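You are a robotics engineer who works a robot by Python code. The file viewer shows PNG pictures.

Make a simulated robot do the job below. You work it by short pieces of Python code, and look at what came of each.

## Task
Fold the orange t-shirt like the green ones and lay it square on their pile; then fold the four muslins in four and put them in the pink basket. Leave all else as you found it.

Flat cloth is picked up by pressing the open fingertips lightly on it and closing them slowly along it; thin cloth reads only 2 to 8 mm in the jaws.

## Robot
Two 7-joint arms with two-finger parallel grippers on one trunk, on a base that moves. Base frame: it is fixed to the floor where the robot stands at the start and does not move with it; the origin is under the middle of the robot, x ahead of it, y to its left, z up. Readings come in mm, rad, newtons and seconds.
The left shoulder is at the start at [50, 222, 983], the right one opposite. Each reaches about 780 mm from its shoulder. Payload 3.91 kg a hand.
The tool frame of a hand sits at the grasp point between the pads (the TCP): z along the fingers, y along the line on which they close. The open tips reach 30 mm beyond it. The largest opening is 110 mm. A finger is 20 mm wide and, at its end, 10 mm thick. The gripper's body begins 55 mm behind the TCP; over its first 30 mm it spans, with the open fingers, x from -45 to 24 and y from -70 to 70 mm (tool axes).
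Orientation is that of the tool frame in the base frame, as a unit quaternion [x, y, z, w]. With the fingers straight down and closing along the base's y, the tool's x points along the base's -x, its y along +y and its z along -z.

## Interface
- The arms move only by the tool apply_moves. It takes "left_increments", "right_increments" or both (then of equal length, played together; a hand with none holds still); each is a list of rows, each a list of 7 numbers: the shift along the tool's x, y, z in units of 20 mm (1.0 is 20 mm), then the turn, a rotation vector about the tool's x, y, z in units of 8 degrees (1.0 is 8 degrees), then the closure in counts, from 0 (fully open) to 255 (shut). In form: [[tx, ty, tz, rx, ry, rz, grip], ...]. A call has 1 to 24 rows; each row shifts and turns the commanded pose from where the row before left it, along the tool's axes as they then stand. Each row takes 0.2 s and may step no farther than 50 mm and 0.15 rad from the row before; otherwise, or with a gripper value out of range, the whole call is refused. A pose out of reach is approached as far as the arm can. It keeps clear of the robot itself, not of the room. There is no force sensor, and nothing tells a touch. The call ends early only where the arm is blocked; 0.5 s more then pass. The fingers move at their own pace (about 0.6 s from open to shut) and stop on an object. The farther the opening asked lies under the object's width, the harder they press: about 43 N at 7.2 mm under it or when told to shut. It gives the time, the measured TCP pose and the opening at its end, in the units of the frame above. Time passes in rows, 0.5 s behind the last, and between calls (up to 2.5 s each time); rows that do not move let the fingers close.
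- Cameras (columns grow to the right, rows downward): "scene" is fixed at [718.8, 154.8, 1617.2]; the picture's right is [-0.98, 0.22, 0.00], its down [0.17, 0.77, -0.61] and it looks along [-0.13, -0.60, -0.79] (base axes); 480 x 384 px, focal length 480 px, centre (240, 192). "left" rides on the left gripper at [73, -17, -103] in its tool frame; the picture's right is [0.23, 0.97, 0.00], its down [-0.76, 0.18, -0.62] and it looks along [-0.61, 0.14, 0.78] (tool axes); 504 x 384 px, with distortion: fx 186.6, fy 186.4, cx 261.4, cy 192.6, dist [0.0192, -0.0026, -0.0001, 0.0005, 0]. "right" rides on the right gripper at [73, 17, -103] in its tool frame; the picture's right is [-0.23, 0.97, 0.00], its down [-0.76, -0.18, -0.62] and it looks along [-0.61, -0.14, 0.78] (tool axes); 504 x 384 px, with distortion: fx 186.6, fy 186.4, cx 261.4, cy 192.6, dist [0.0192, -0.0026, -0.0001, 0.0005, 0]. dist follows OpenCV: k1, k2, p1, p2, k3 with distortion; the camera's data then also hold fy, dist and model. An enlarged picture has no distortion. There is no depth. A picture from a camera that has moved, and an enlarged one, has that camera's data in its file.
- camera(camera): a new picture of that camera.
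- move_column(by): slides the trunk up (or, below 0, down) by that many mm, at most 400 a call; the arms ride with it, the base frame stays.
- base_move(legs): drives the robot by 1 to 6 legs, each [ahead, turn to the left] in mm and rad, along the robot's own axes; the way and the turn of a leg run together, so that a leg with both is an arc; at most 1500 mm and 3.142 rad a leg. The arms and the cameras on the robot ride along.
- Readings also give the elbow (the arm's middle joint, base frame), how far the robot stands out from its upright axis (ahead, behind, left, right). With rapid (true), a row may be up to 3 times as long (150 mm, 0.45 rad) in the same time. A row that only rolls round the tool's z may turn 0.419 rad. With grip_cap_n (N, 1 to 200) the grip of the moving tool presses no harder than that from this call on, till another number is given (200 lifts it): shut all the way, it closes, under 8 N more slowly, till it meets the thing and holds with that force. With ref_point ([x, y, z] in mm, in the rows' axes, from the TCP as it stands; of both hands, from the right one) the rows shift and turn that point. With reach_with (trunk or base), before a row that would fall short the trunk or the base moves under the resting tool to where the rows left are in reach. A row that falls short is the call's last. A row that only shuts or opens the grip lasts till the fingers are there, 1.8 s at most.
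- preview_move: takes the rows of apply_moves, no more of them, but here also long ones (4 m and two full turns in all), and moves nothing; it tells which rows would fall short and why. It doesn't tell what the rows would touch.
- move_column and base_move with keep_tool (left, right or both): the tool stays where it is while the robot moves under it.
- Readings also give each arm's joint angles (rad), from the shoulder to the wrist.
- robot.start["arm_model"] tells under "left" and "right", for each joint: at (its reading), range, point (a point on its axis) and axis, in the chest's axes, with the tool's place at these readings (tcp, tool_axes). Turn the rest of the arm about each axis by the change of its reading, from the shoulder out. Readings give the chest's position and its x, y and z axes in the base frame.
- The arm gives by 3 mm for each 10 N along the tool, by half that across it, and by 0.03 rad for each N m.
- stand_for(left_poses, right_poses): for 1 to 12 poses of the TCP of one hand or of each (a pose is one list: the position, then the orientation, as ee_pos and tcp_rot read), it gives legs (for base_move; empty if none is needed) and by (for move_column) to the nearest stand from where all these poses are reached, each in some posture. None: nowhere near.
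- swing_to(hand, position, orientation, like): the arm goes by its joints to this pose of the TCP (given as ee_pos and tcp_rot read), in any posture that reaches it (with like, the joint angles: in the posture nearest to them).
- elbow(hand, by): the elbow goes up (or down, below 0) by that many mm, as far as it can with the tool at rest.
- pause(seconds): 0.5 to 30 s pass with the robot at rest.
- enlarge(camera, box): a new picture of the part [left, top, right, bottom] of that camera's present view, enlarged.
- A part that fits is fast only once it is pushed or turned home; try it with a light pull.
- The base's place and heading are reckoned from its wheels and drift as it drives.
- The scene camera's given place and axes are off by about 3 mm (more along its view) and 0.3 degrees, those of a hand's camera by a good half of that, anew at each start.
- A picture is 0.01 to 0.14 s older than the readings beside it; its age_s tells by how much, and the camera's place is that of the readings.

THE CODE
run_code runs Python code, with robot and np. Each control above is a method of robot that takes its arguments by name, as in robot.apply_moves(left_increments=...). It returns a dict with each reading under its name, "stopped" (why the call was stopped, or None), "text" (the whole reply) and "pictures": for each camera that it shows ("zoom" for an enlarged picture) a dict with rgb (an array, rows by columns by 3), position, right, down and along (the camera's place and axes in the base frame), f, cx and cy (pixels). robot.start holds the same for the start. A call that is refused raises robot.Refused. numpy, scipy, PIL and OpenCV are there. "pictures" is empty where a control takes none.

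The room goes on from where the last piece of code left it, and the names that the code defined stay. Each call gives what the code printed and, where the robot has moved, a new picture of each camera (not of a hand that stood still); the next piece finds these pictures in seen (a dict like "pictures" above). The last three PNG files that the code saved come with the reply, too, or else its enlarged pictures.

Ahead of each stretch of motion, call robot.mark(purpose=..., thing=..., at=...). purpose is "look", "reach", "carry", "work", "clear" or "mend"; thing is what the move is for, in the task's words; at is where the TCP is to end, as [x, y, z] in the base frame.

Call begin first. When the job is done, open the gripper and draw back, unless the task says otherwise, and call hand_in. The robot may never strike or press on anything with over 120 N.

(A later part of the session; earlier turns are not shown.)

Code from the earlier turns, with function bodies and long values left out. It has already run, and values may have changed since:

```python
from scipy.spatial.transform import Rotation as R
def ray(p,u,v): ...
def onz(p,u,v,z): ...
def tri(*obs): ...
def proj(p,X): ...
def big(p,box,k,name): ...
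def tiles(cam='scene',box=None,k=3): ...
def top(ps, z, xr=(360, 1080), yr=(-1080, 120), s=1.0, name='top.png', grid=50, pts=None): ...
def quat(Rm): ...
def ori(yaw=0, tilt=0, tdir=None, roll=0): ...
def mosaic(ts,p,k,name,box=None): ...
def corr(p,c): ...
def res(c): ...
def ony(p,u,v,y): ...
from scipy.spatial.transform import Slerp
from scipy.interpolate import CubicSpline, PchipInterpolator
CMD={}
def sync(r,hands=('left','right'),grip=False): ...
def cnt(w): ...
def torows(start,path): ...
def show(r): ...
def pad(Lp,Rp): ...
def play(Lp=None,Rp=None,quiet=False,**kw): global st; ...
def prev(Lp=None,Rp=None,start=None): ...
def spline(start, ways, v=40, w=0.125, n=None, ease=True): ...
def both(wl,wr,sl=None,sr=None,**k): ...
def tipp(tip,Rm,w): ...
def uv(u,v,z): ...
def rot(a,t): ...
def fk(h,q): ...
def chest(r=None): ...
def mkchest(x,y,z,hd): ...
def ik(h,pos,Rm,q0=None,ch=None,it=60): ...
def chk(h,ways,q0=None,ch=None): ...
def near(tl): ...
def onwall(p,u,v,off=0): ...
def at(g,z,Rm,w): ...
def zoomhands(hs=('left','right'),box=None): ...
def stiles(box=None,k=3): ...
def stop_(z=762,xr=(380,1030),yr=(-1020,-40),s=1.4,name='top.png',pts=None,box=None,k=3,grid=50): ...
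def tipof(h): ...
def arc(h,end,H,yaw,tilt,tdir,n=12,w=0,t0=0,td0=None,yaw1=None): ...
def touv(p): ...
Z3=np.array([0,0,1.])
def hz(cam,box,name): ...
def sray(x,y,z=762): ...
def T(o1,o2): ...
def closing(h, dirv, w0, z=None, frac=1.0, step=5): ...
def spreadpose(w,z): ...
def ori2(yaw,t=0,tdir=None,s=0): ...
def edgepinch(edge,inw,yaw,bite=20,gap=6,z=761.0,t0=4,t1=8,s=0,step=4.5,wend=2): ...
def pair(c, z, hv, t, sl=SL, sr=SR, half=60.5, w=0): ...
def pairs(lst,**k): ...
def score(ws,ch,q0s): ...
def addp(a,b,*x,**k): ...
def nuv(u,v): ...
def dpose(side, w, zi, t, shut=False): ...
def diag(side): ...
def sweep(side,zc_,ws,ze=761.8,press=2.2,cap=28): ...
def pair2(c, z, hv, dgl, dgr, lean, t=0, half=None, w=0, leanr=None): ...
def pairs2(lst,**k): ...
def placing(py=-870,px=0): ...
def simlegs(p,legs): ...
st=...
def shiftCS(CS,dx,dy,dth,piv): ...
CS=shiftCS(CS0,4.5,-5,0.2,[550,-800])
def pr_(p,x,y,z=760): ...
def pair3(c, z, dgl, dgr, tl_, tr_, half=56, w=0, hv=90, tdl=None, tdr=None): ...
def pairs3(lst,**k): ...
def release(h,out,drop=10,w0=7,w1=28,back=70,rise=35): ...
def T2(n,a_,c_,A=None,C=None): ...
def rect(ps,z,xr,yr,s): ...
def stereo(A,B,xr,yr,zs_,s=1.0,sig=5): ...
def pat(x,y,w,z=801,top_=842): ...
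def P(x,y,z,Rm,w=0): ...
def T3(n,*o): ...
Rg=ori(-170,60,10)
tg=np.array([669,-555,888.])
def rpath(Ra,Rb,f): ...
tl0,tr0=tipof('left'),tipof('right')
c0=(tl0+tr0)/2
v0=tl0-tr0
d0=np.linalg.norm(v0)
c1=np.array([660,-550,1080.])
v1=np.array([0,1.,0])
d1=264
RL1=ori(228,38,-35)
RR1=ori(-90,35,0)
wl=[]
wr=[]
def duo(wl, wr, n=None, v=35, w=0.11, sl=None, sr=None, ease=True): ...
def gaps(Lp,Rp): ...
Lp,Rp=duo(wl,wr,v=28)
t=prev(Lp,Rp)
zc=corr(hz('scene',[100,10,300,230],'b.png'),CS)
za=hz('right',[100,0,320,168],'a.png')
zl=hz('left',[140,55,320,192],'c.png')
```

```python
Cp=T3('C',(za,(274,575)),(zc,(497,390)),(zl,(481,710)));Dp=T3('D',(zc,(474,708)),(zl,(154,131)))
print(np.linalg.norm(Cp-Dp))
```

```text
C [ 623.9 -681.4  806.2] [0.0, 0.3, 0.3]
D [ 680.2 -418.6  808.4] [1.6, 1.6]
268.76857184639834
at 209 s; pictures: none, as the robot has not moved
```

```python
def pr2(x,y,z,d,Rl,Rr,hv=90,w=0):
    v=np.array([np.cos(np.radians(hv)),np.sin(np.radians(hv)),0]);c=np.array([x,y,z],float)
    return tipp(c+v*d/2,Rl,w),tipp(c-v*d/2,Rr,w)
ks=[pr2(595,-548,1052,266,ori(228,34,-35),ori(-90,33,0)),pr2(650,-548,1018,266,ori(228,32,-35),ori(-90,31,0)),pr2(718,-548,960,266,ori(228,28,-35),ori(-90,30,2)),pr2(782,-548,905,266,ori(228,25,-35),ori(-90,30,5))]
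Lp,Rp=duo([k[0] for k in ks],[k[1] for k in ks],v=24);print(gaps(Lp,Rp))
t=prev(Lp,Rp);print(len(Rp),t)
if 'short' not in t:
    robot.mark(purpose='work',thing='grey muslin',at=[float(v) for v in Rp[-1][0]])
    play(Lp,Rp)
    zc=corr(hz('scene',[100,70,300,270],'b.png'),CS)
```

```text
[265, 265, 266, 266, 266, 266, 266, 266, 266, 266, 266, 266, 266, 266]
14 every row is in reach
left [ 771.3 -408.8  930.2] err [-0.3 -1.1 -2. ] ang 0.4 w 1.1 q [2.16, 1.23, -1.92, 1.65, -1.37, 1.32, 1.46] elb [465.0, -213.0, 1043.0]
right [ 766.8 -681.   930.3] err [-0.3  1.3 -0.7] ang 0.2 w 1.8 q [2.02, -0.09, -1.85, 1.14, -1.45, 1.15, -0.54] elb [483.0, -908.0, 1107.0]
t 211.9 chest [210.8, -665.9, 984.5] stopped None
at 212 s; pictures: scene, right, left, b.png
```

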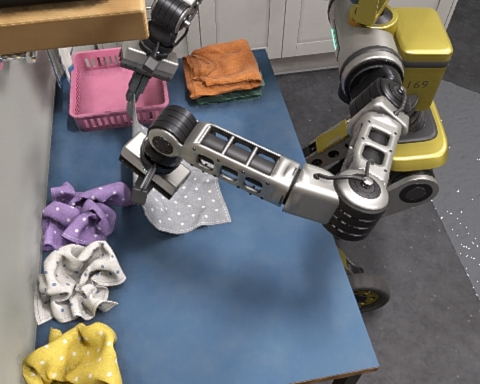

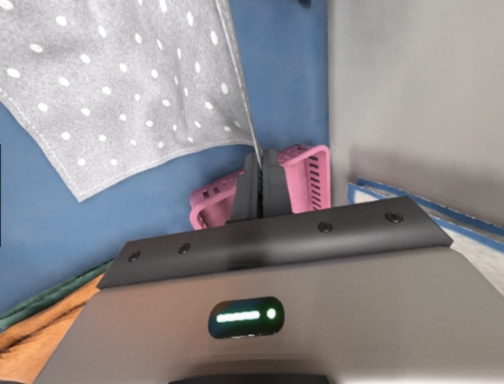

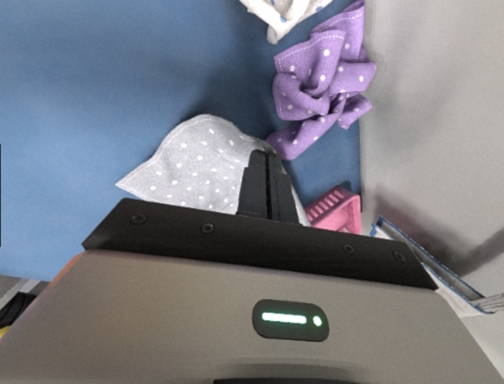

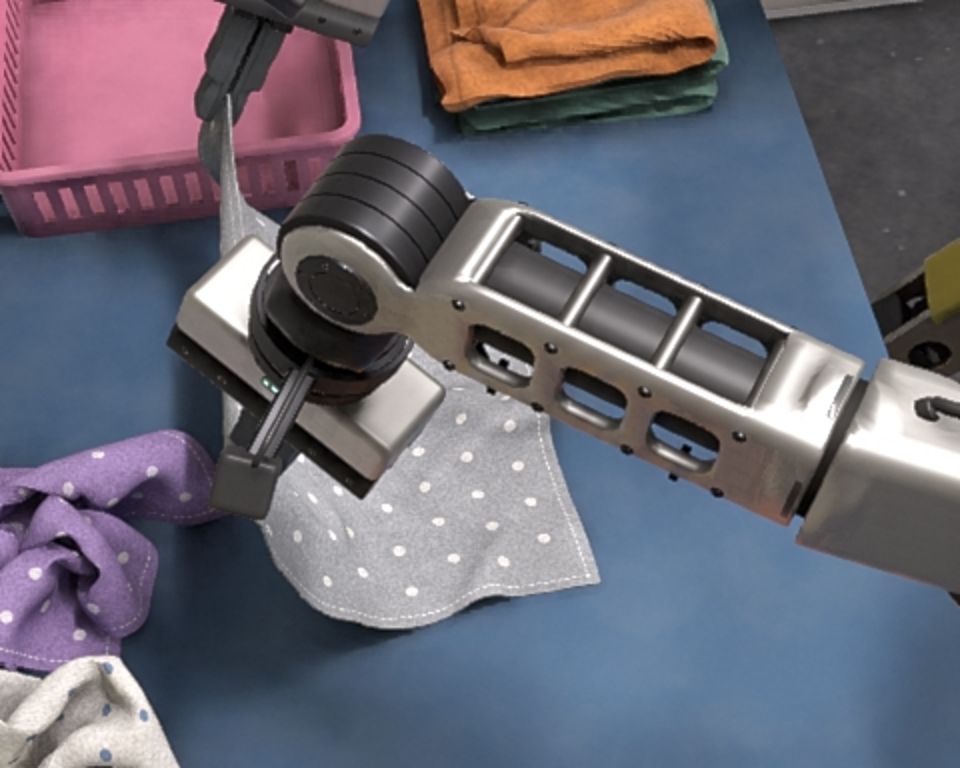

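```python
za=hz('right',[0,60,280,273],'a.png'); zl=hz('left',[100,90,300,242],'c.png')
print(onz(zc,598/2,582/2,762),onz(seen['left'],115,185,762),onz(seen['right'],80,201,762))
top([seen['right']],762,xr=(560,860),yr=(-760,-360),s=2,name='top.png');
```

```text
[ 615.1 -415.1  762. ] [ 613.4 -414.4  762. ] [ 605.9 -696.6  762. ]
at 212 s; pictures: a.png, c.png, top.png
```

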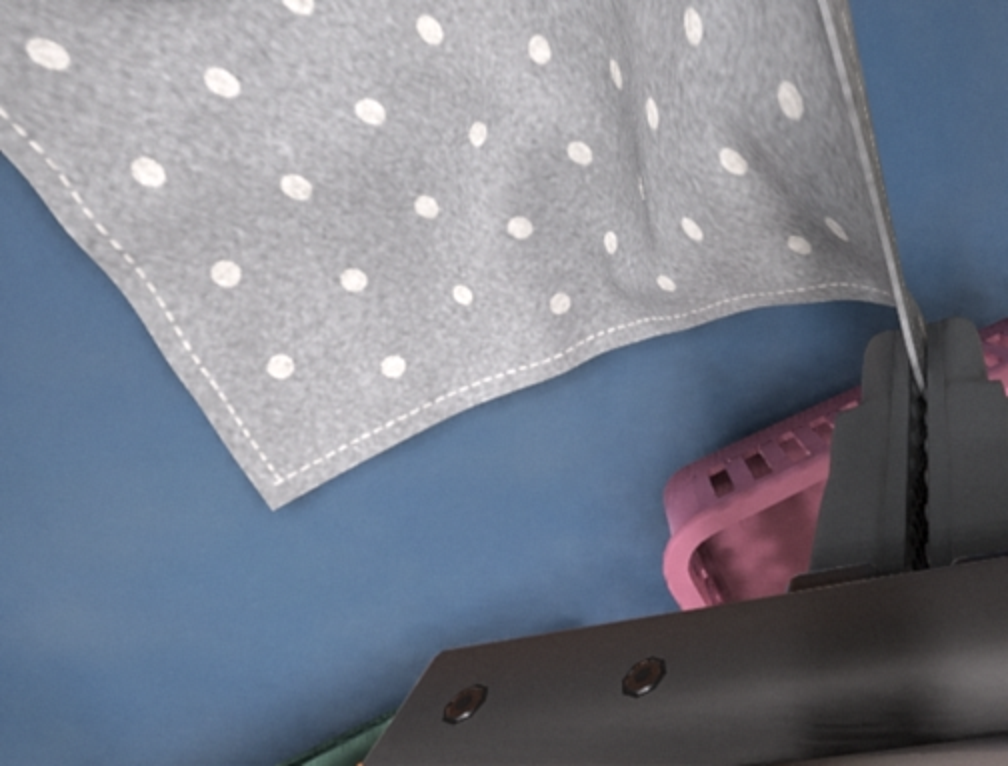

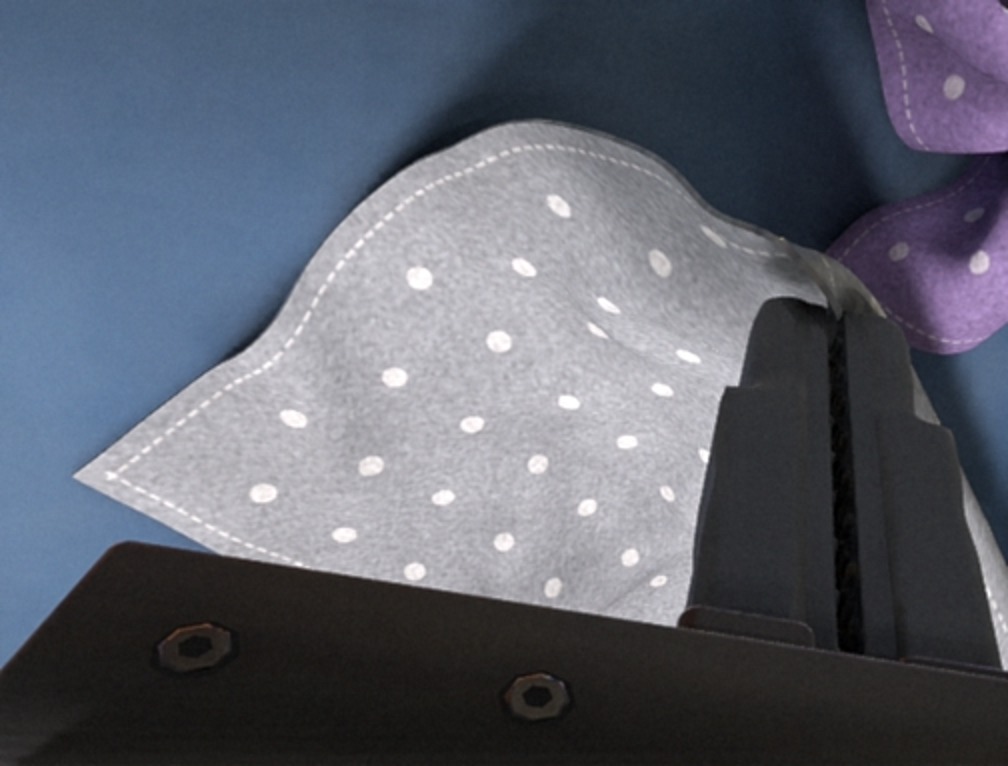

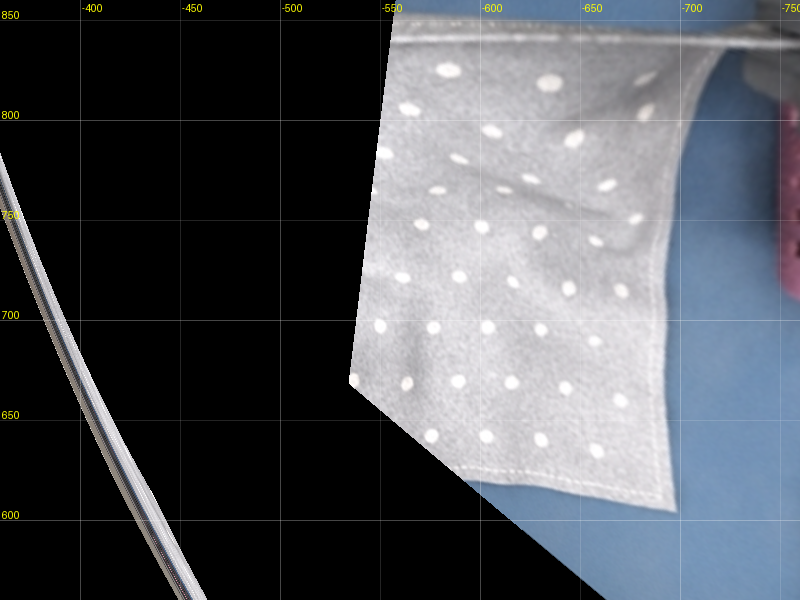

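```python
def path2(rows):
    return [tipp(r[0],r[1],0) for r in rows],[tipp(r[2],r[3],0) for r in rows]
wl,wr=path2([([738,-419,888],ori(224,26,-42),[738,-684,888],ori(-90,30,3)),
 ([685,-423,846],ori(219,28,-50),[686,-687,846],ori(-90,31,0)),
 ([648,-426,802],ori(214,30,-55),[651,-688,802],ori(-91,32,-2)),
 ([624,-428,771],ori(212,30,-58),[627,-688,771],ori(-92,32,-3))])
Lp,Rp=duo(wl,wr,v=22);print(gaps(Lp,Rp))
t=prev(Lp,Rp);print(len(Rp),t)
if 'short' not in t:
    robot.mark(purpose='work',thing='grey muslin',at=[float(v) for v in Rp[-1][0]])
    play(Lp,Rp)
    zc=corr(hz('scene',[110,90,290,250],'b.png'),CS);za=hz('right',[130,30,370,213],'a.png'); zl=hz('left',[160,30,400,213],'c.png')
```

```text
[266, 265, 265, 265, 264, 264, 263, 263, 262, 261, 260]
11 every row is in reach
left [ 615.8 -416.5  795.1] err [-0.3 -1.2 -1.9] ang 0.3 w 1.1 q [2.07, 1.8, -2.1, 2.26, -1.51, 1.1, 1.22] elb [333.0, -164.0, 952.0]
right [ 611.3 -686.9  796.5] err [0.2 0.3 0.1] ang 0.3 w 1.8 q [2.08, -0.05, -2.08, 1.93, -1.86, 1.04, 0.34] elb [476.0, -918.0, 1120.0]
t 214.6 chest [210.7, -665.8, 985.0] stopped None
at 215 s; pictures: scene, right, left, b.png, a.png, c.png
```

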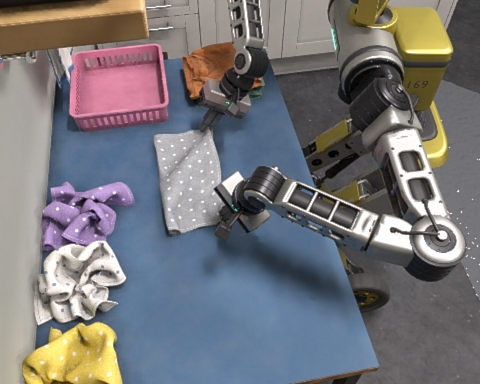

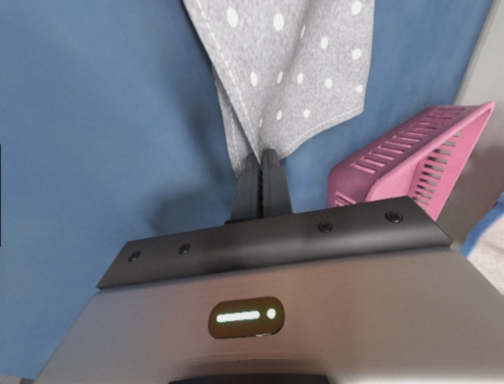

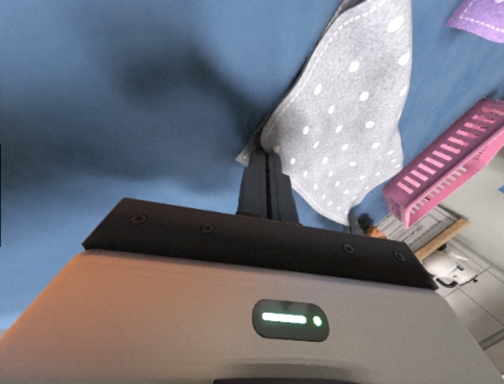

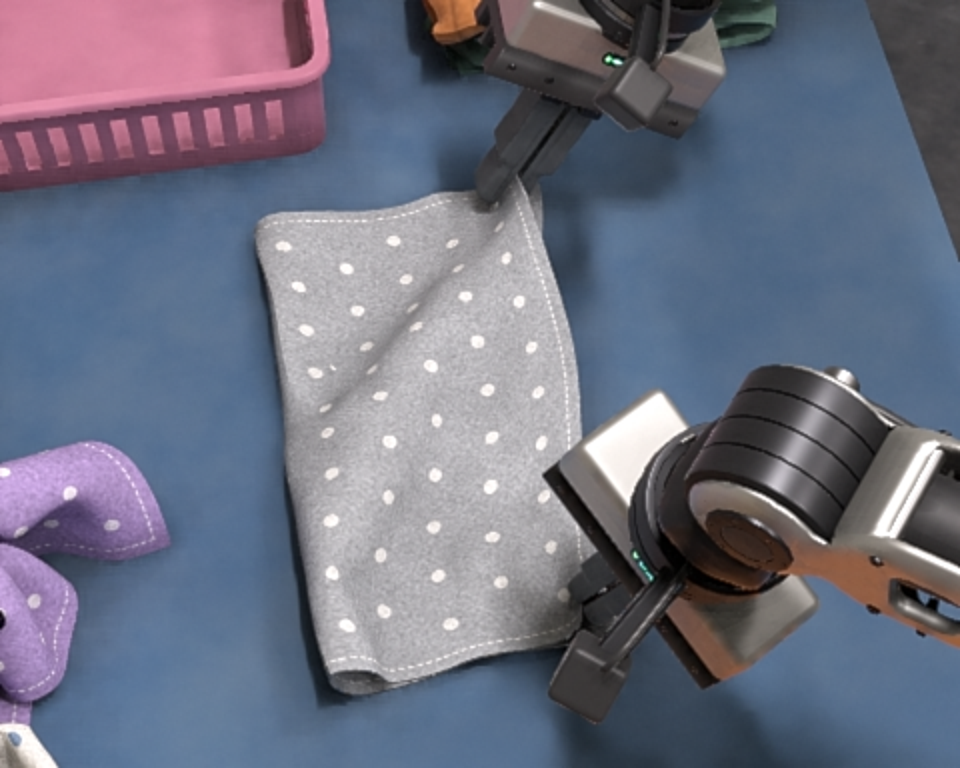

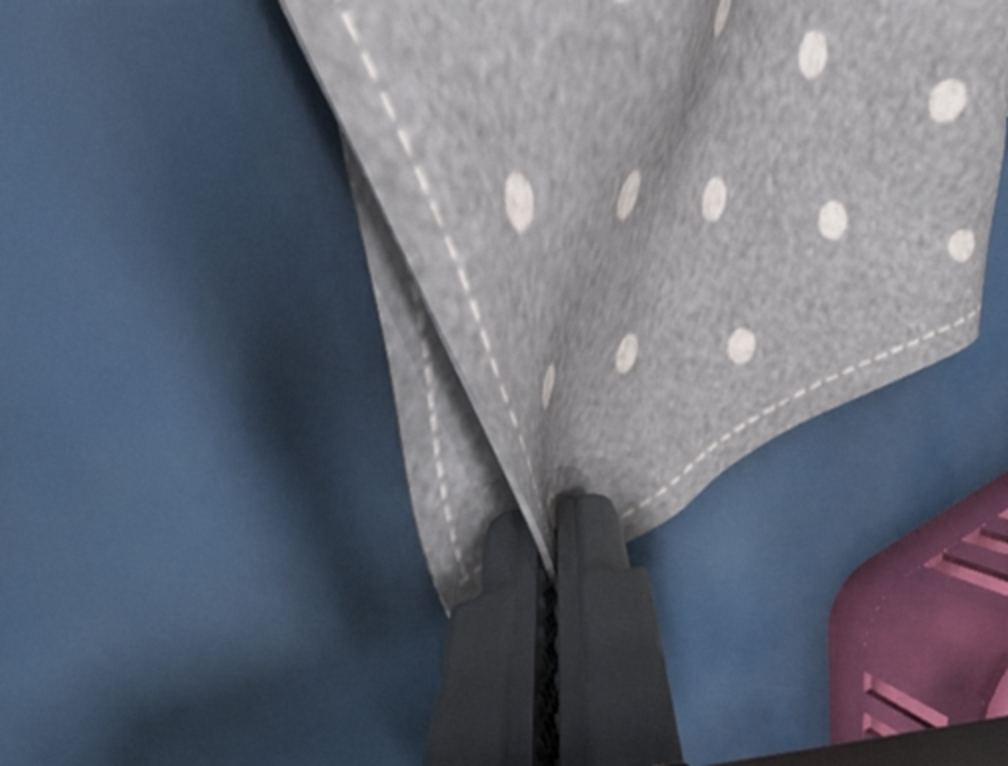

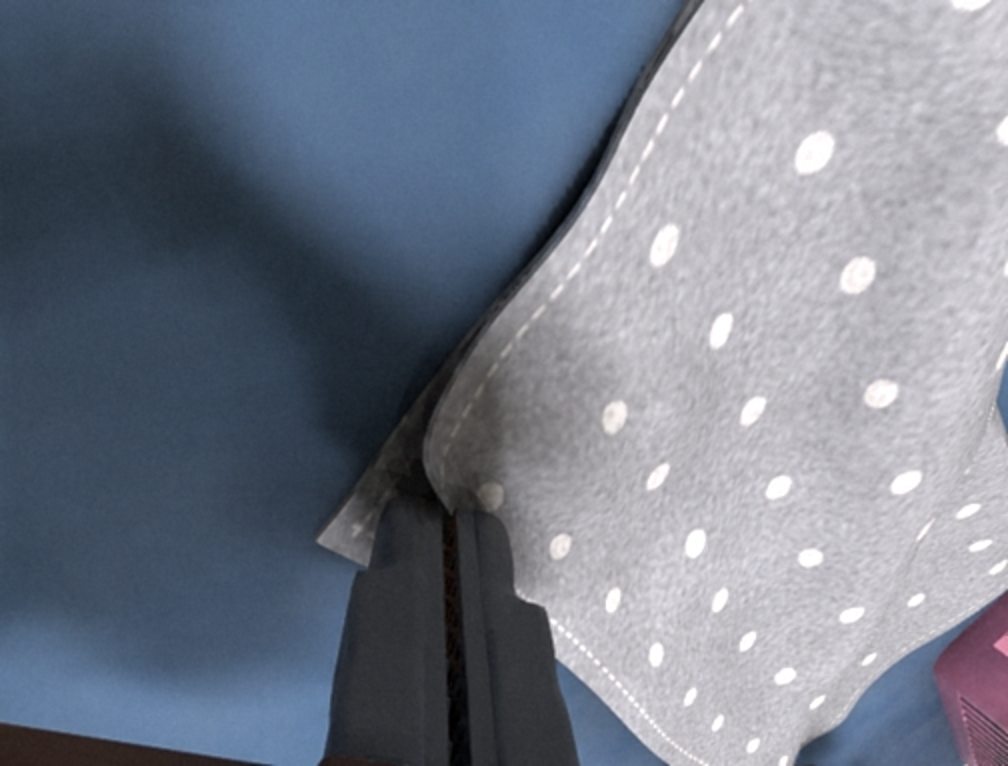

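```python
print(onz(zl,317/2,541/2,762),onz(za,448/2,615/2,762),onz(za,978/2,340/2,768),onz(zc,258/2,220/2,770))
def rel(h,hd,drop=2,w1=20,back=30,rise=30):
    p,Rm,_=CMD[h];t=tipof(h)-Z3*drop;y=Rm[:,1]*np.sign(Rm[2,1]);o=-np.array([np.cos(np.radians(hd)),np.sin(np.radians(hd)),0])
    Pp=[tipp(t+y*(w-2)/2,Rm,w) for w in (8,w1)];t=t+y*(w1-2)/2
    for f in (0.2,0.55,1.0): Pp.append(tipp(t+o*back*f+Z3*rise*f**1.4,Rm,w1))
    return Pp
La=rel('left',-58);Ra=rel('right',-3)
hl=P(745,-684,812,ori2(180,4,90,-20),28);hr=P(622,-686,812,ori2(-180,4,90,6),28)
Lb,Rb=duo([P(690,-520,850,ori2(195,10,-60,-6),26),hl],[P(600,-688,825,ori2(-140,12,10,2),26),hr],sl=La[-1],sr=Ra[-1],v=36,w=0.135)
Lp,Rp=La+Lb,Ra+Rb
t=prev(Lp,Rp);print(len(Rp),t)
```

```text
[ 611.2 -412.9  762. ] [ 606.2 -694.8  762. ] [ 754.3 -697.   768. ] [ 749.7 -695.9  770. ]
19 every row is in reach
at 215 s; pictures: scene
```

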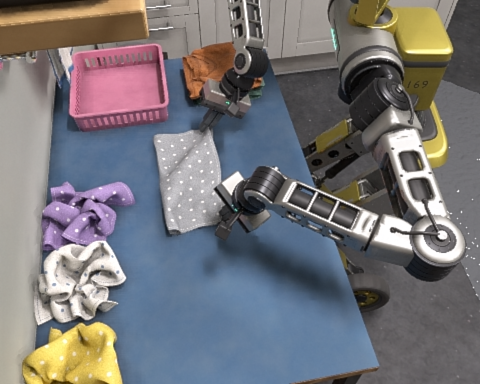

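```python
robot.mark(purpose='clear',thing='grey muslin',at=[float(v) for v in Ra[-1][0]])
play(La,Ra)
zc=corr(hz('scene',[110,90,290,250],'b.png'),CS);za=hz('right',[130,30,370,213],'a.png'); zl=hz('left',[160,30,400,213],'c.png')
```

```text
left [ 603.4 -397.4  827.4] err [-0.9 -1.  -2.1] ang 0.2 w 20.1 q [2.09, 1.88, -1.97, 2.27, -1.43, 1.26, 1.18] elb [312.0, -165.0, 942.0]
right [ 588.6 -685.8  828.4] err [-0.2  0.  -0.8] ang 0.2 w 19.8 q [2.15, -0.02, -2.0, 2.0, -1.78, 1.1, 0.34] elb [464.0, -925.0, 1141.0]
t 216.2 chest [211.0, -666.0, 985.0] stopped None
at 216 s; pictures: scene, right, left, b.png, a.png, c.png
```

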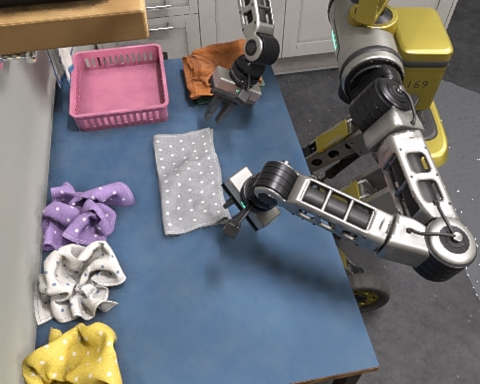

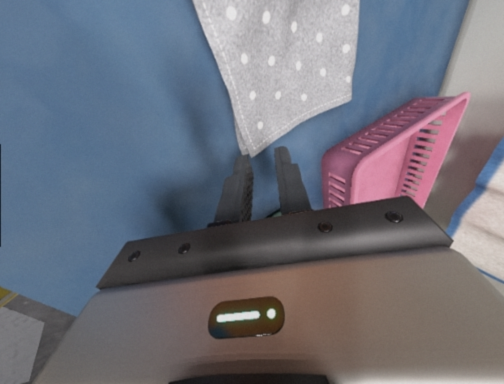

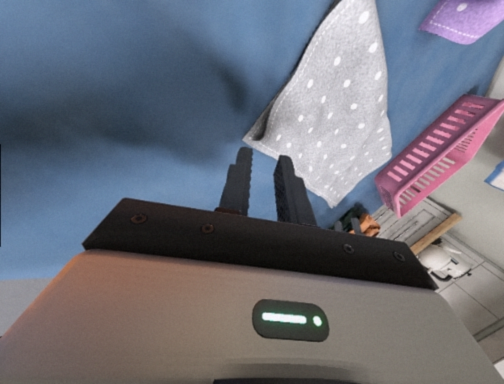

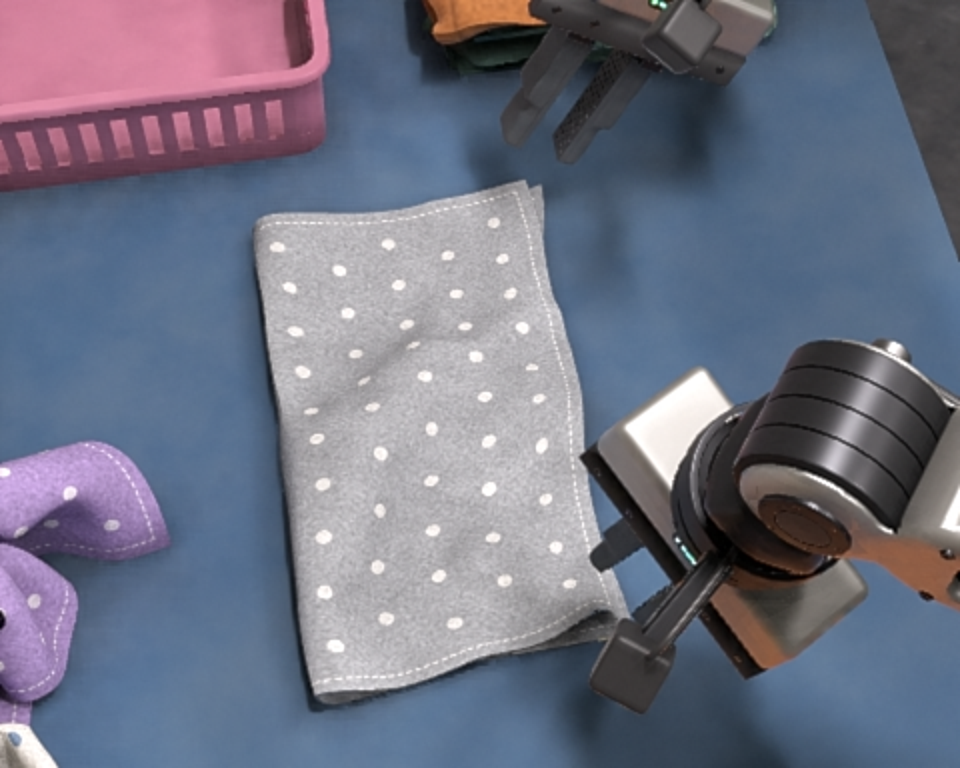

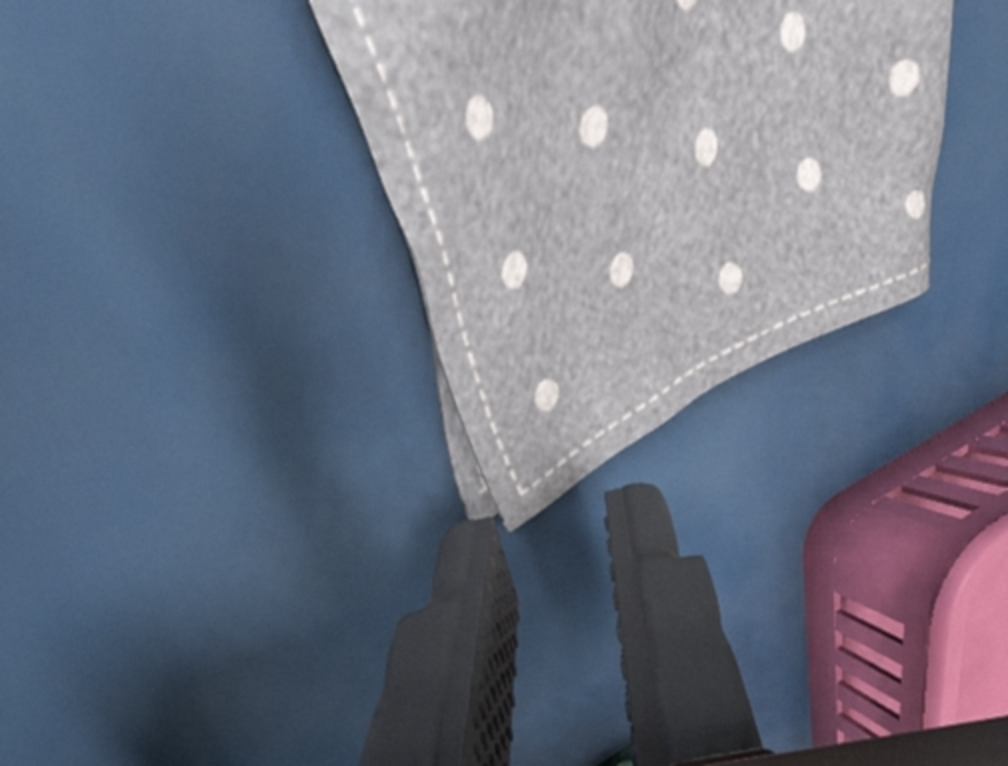

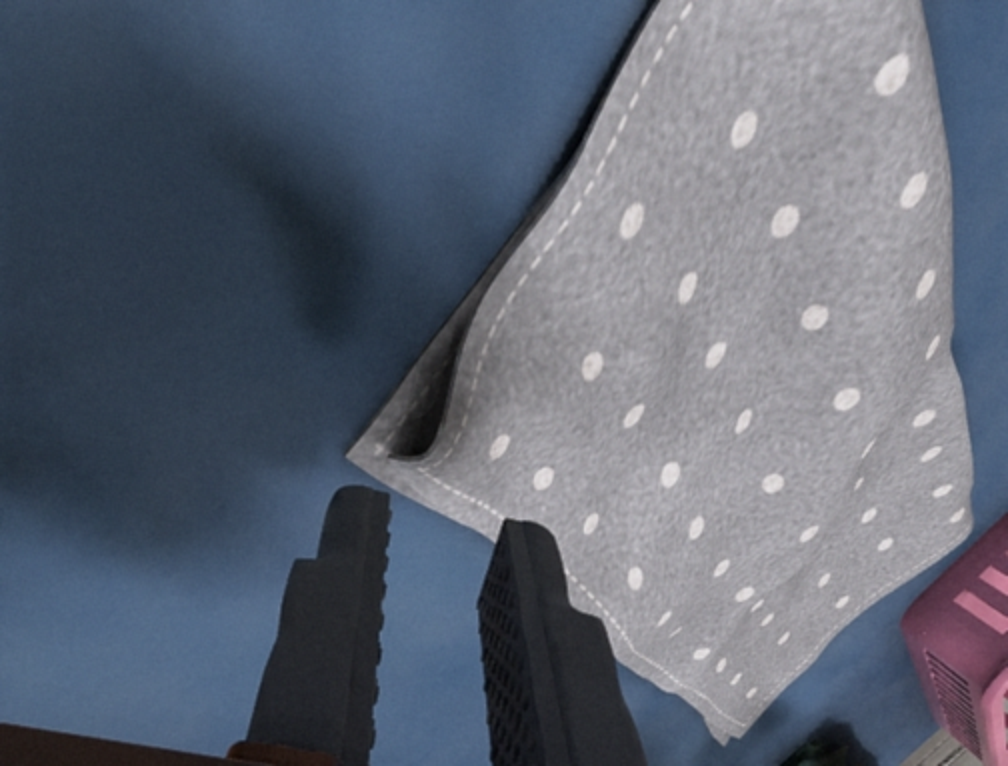

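```python
T3('top corner',(za,(511,530)),(zc,(526,180)));T3('bot corner',(za,(470,520)),(zc,(542,185)));T3('fold',(za,(929,288)),(zc,(258,218)))
for u,v in ((511,530),(600,460),(700,398),(800,345),(870,315),(929,288)): print(onz(za,u/2,v/2,764))
top([zc],764,xr=(580,790),yr=(-740,-380),s=3,name='top.png');
```

```text
top corner [ 611.4 -698.1  768.1] [0.4, 0.4]
bot corner [ 603.5 -691.6  768.2] [0.6, 0.6]
fold [ 749.3 -693.6  772.8] [0.7, 0.7]
[ 613.3 -700.7  764. ]
[ 641.5 -695.6  764. ]
[ 674.1 -693.7  764. ]
[ 709.2 -694.   764. ]
[ 735.8 -696.2  764. ]
[ 759.9 -697.6  764. ]
at 216 s; pictures: top.png
```

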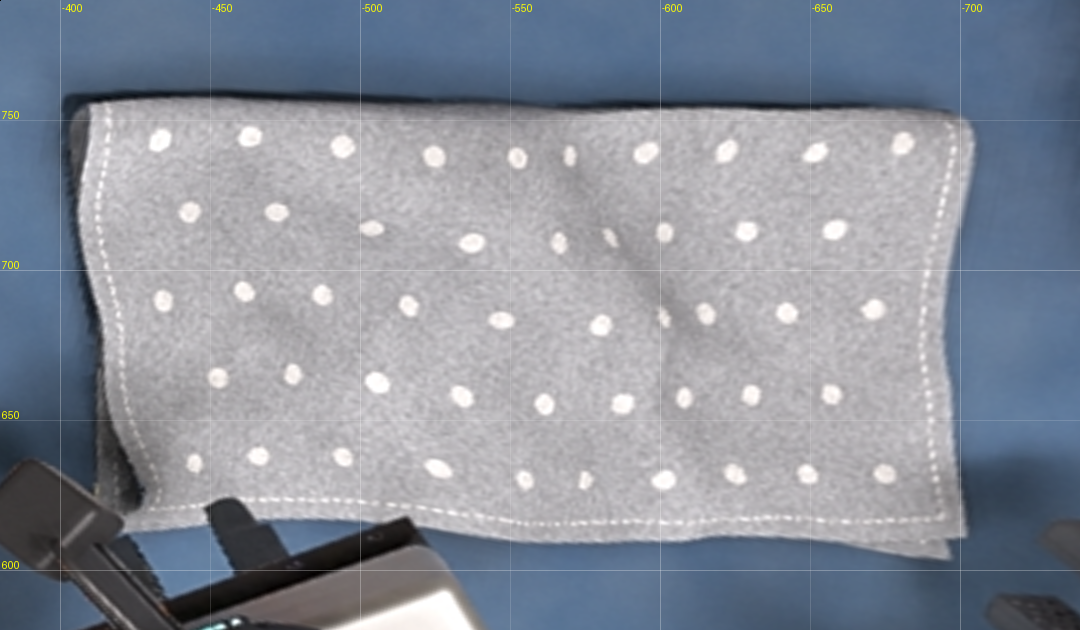

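```python
dl,sl_=edgepinch([733,-694.5],90,180,bite=23,gap=6,z=760.0,t0=4,t1=7,s=-18)
dr,sr_=edgepinch([624,-696],90,-180,bite=24,gap=7,z=760.0,t0=4,t1=7,s=4)
n=min(len(sl_),len(sr_));print(len(sl_),len(sr_))
Lb,Rb=duo([P(680,-530,850,ori2(195,10,-60,-6),26),(dl[0][0]+[3,6,22],dl[0][1],dl[0][2]),dl[0]],[P(602,-688,822,ori2(-135,14,10,2),26),(dr[0][0]+[-2,0,18],dr[0][1],dr[0][2]),dr[0]],v=38,w=0.135)
Lp,Rp=Lb+dl[1:]+sl_,Rb+dr[1:]+sr_
t=prev(Lp,Rp);print(len(Lp),len(Rp),t)
if 'short' not in t:
    robot.mark(purpose='reach',thing='grey muslin',at=[float(v) for v in Rp[-1][0]])
    play(Lp,Rp)
    zoomhands()
```

```text
7 7
25 25 every row is in reach
left [ 741.5 -679.2  793.3] err [-0.8 -3.2  1.9] ang 0.6 w 6.7 q [1.7, 0.16, -1.95, 0.87, -1.07, 1.68, 0.88] elb [602.0, -494.0, 1017.0]
right [ 623.4 -677.4  796.7] err [ 1.5 -0.8  6.3] ang 0.3 w 2.5 q [1.9, 0.03, -1.95, 1.57, -1.24, 1.09, 1.21] elb [491.0, -946.0, 1075.0]
t 222.5 chest [209.9, -666.2, 985.0] stopped None
at 223 s; pictures: scene, right, left, hands.png
```

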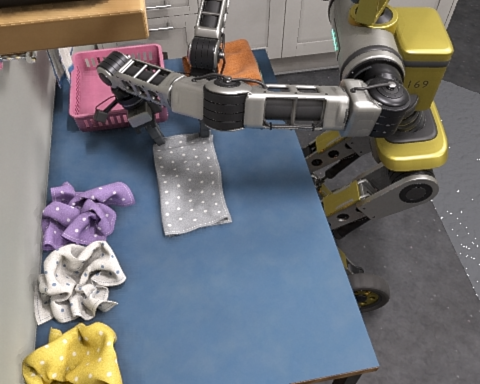

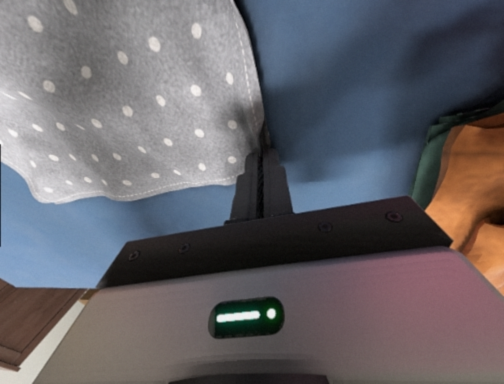

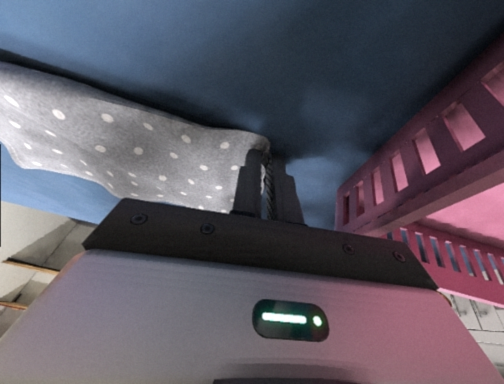

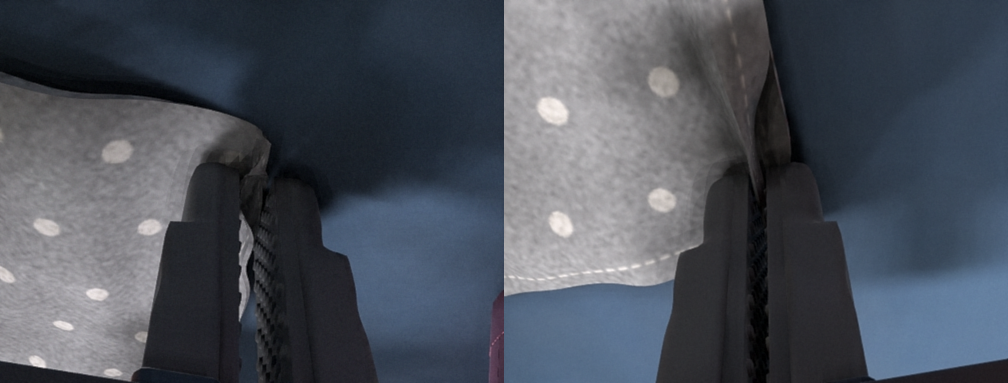

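```python
za=hz('right',[215,100,305,169],'a.png'); zl=hz('left',[215,110,315,186],'c.png'); zc=corr(hz('scene',[145,110,225,174],'b.png'),CS)
r=robot.camera(camera='scene');print(r.get('left_grip_width'),r.get('right_grip_width'),r.get('right_ee_pos'))
```

```text
None None None
at 223 s; pictures: a.png, c.png, b.png
```

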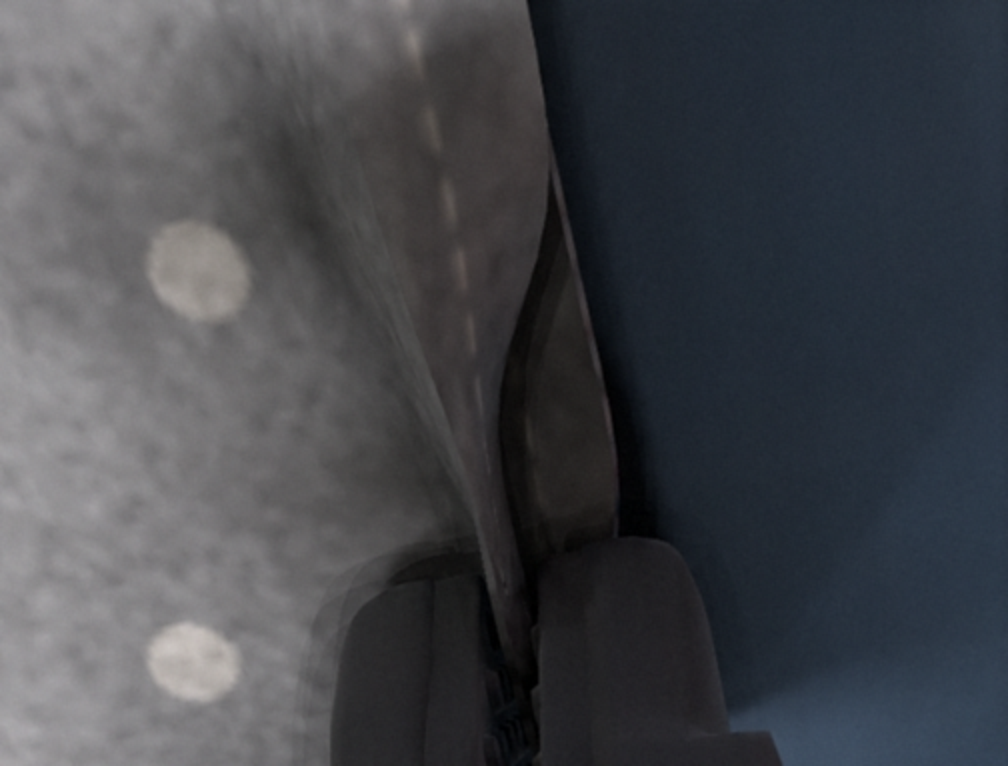

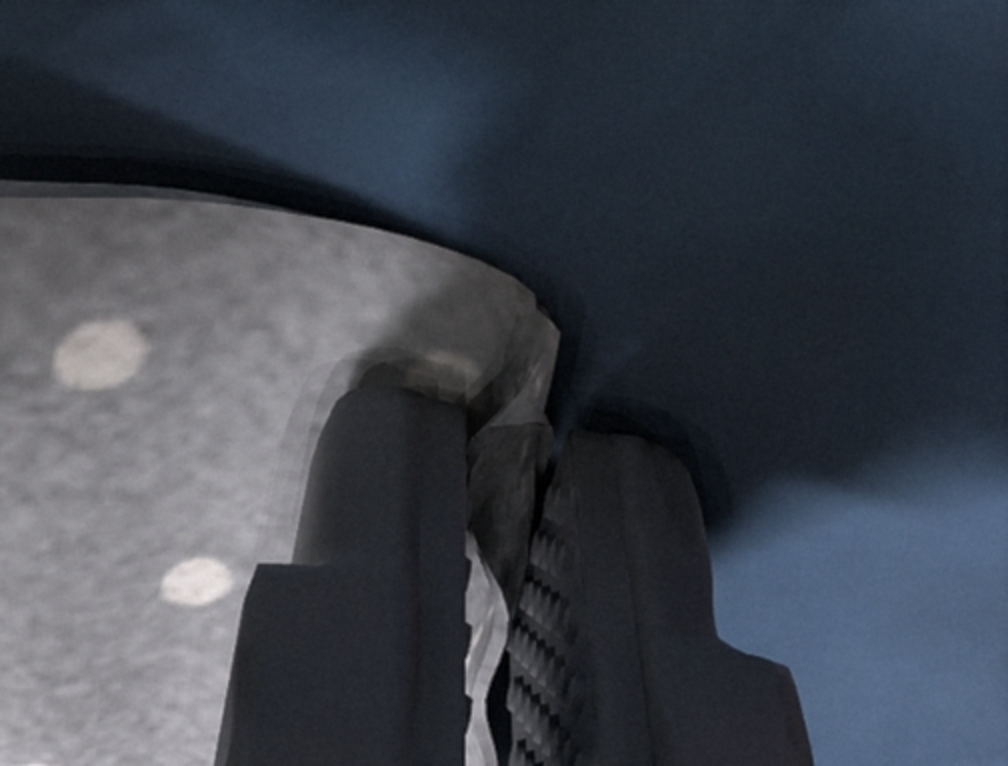

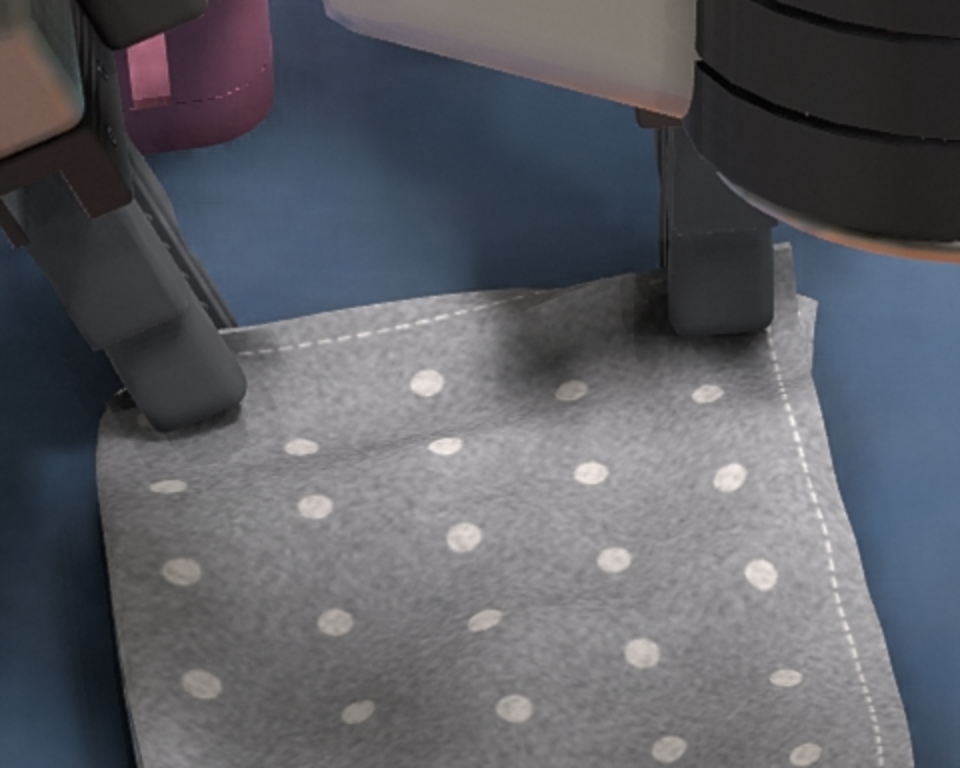

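```python
tl0,tr0=tipof('left'),tipof('right')
Lp=[tipp(tl0+[0,dy,dz],CMD['left'][1],0) for dy,dz in ((0,7),(2,18),(4,30))];Rp=[tipp(tr0+[0,dy,dz],CMD['right'][1],0) for dy,dz in ((0,7),(2,18),(4,30))]
robot.mark(purpose='work',thing='grey muslin',at=[float(v) for v in Rp[-1][0]])
play(Lp,Rp)
za=hz('right',[185,80,335,194],'a.png'); zl=hz('left',[190,100,340,214],'c.png'); zc=corr(hz('scene',[145,100,225,164],'b.png'),CS)
```

```text
left [ 742.1 -673.   821.4] err [-0.2 -1.  -0. ] ang 0.4 w 1.8 q [1.76, 0.18, -1.93, 0.89, -1.05, 1.73, 0.89] elb [601.0, -487.0, 1032.0]
right [ 622.3 -671.6  819.9] err [ 0.4  1.  -0.5] ang 0.3 w 2.4 q [1.95, 0.02, -1.92, 1.55, -1.18, 1.12, 1.19] elb [487.0, -943.0, 1089.0]
t 223.5 chest [210.9, -665.9, 984.2] stopped None
at 224 s; pictures: scene, right, left, a.png, c.png, b.png
```

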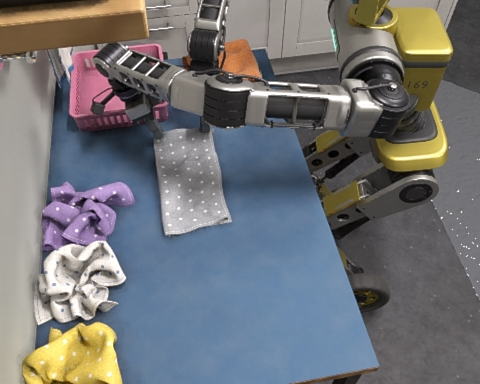

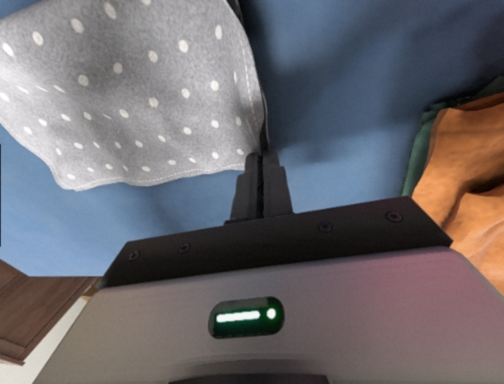

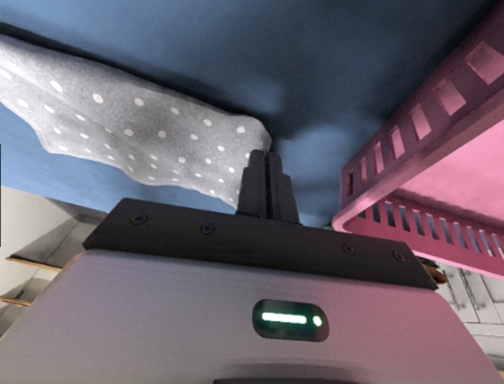

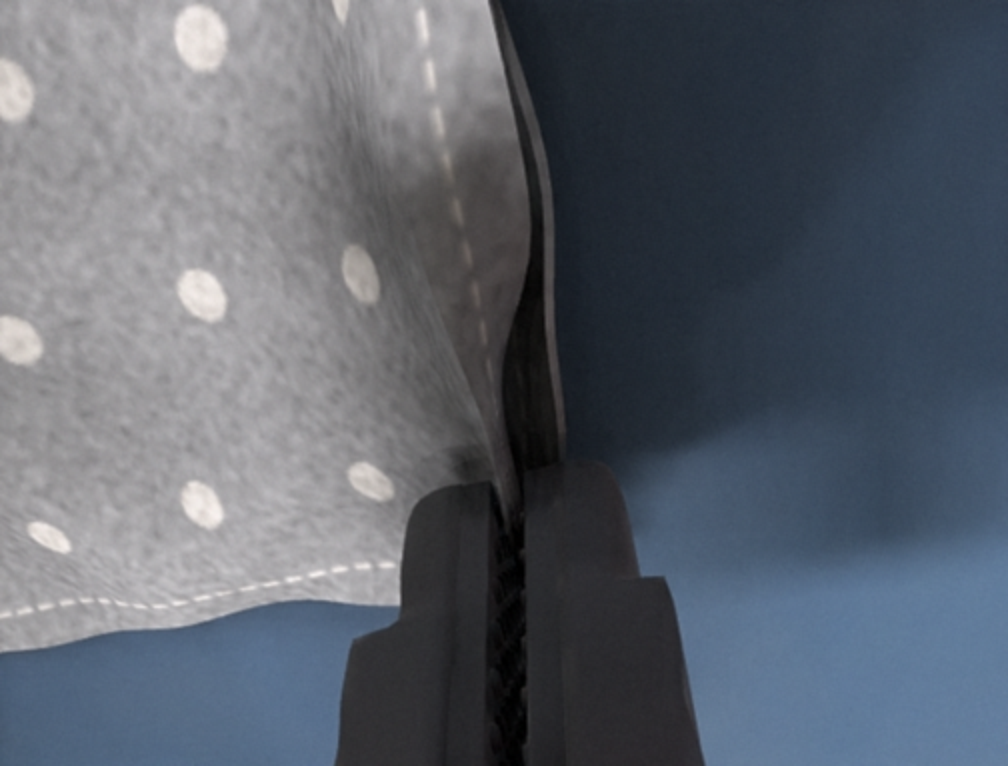

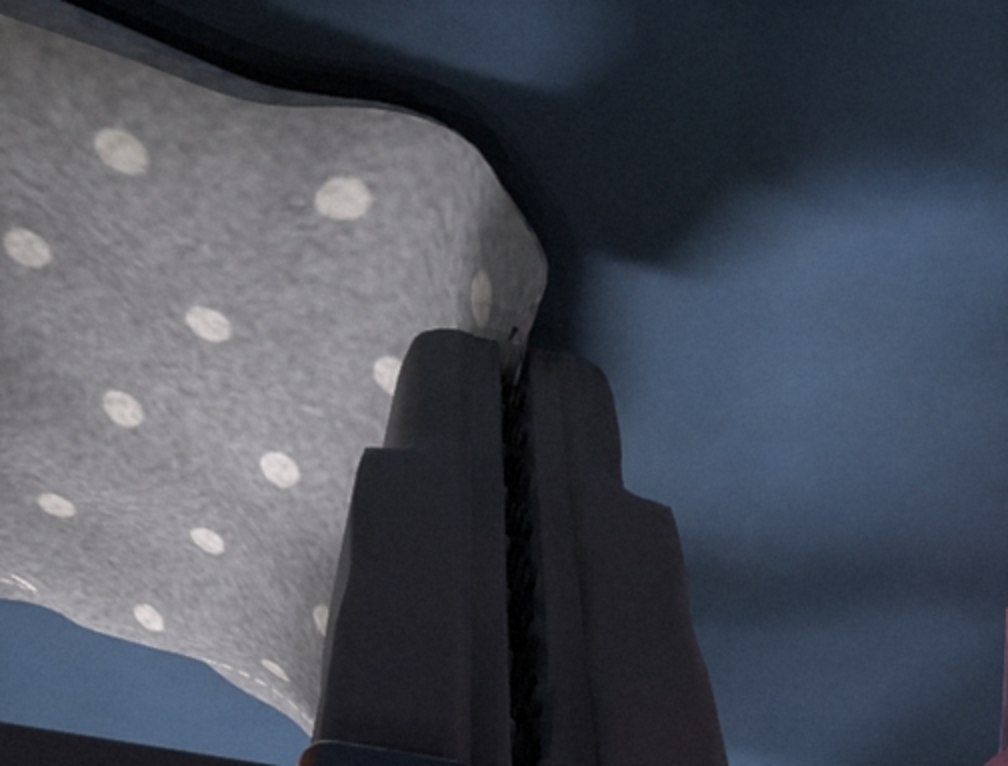

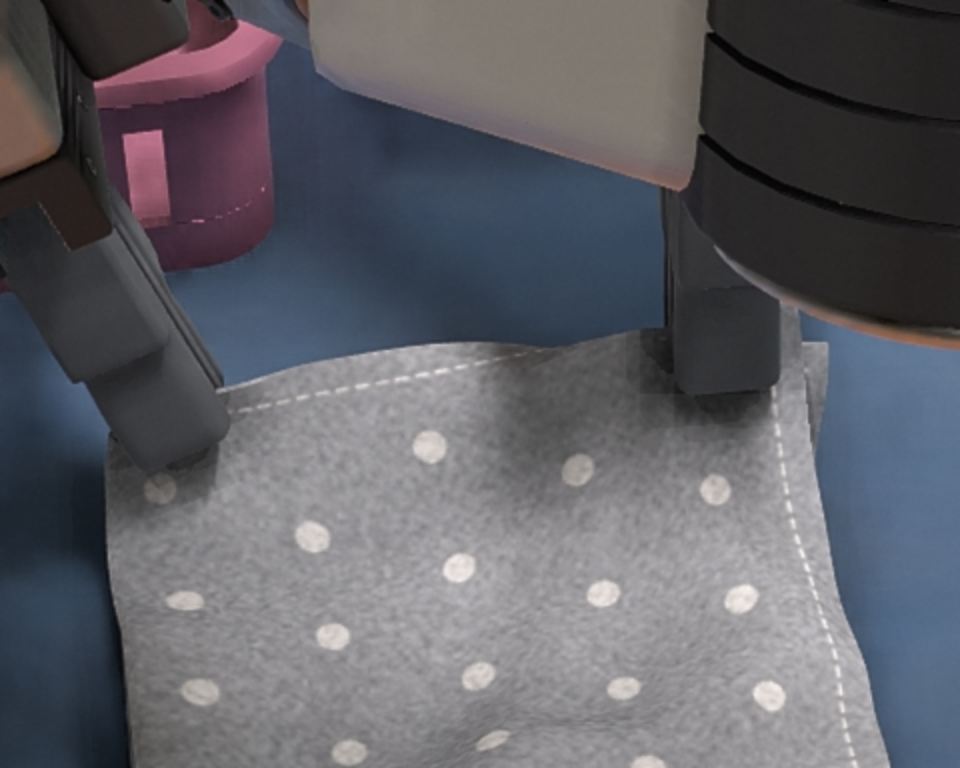

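```python
def pp(x,y,z,hv,t,sl,sr,d=112,w=0,yl=0,yr=0):
    return pr2(x,y,z,d,ori2(180+hv+yl,t,hv-90,sl),ori2(-180+hv+yr,t,hv-90,sr),hv,w)
print(np.linalg.norm(tipof('left')-tipof('right')),tipof('left'),tipof('right'))
ks=[pp(678,-655,865,10,2,-12,11),pp(675,-645,965,32,15,-8,16),pp(688,-680,1080,58,28,-8,16),pp(722,-785,1112,80,36,-10,15,yl=-4),pp(745,-872,1095,90,38,-12,14,yl=-8),pp(748,-877,1052,90,37,-12,14,yl=-8)]
print(score(ks,chest(),[st['left_joint angles'],st['right_joint angles']]))
Lp,Rp=duo([k[0] for k in ks],[k[1] for k in ks],v=30);print(gaps(Lp,Rp))
t=prev(Lp,Rp);print(len(Rp),t)
if 'short' not in t:
    robot.mark(purpose='carry',thing='grey muslin',at=[float(v) for v in Rp[-1][0]])
    play(Lp,Rp)
```

```text
109.02740279247807 [ 733.  -668.5  793.1] [ 624.  -669.   790.7]
l 0/q6:0.38 0/q6:0.50 0/q6:0.54 0/q7:0.51 0/q7:0.40 0/q7:0.31 | r 0/q2:0.39 0/q2:0.42 0/q6:0.48 0/q6:0.59 0/q6:0.63 0/q6:0.70
[110, 111, 112, 113, 112, 112, 112, 111, 110, 109, 109, 111, 114, 114, 113, 112, 112, 112, 112, 112, 112, 112]
22 every row is in reach
left [ 730.8 -815.2 1075.2] err [-0.2 -0.4 -0.8] ang 0.3 w 1.8 q [2.39, 0.04, -1.97, 1.19, -1.22, 1.21, 2.66] elb [511.0, -511.0, 1196.0]
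right [ 730.4 -939.  1074.8] err [-0.1  1.3 -0.4] ang 0.3 w 2.4 q [2.07, 0.67, -1.54, 1.36, -1.34, 1.3, -1.11] elb [385.0, -1105.0, 1103.0]
t 228.5 chest [210.8, -665.9, 984.4] stopped None
at 228 s; pictures: scene, right, left
```

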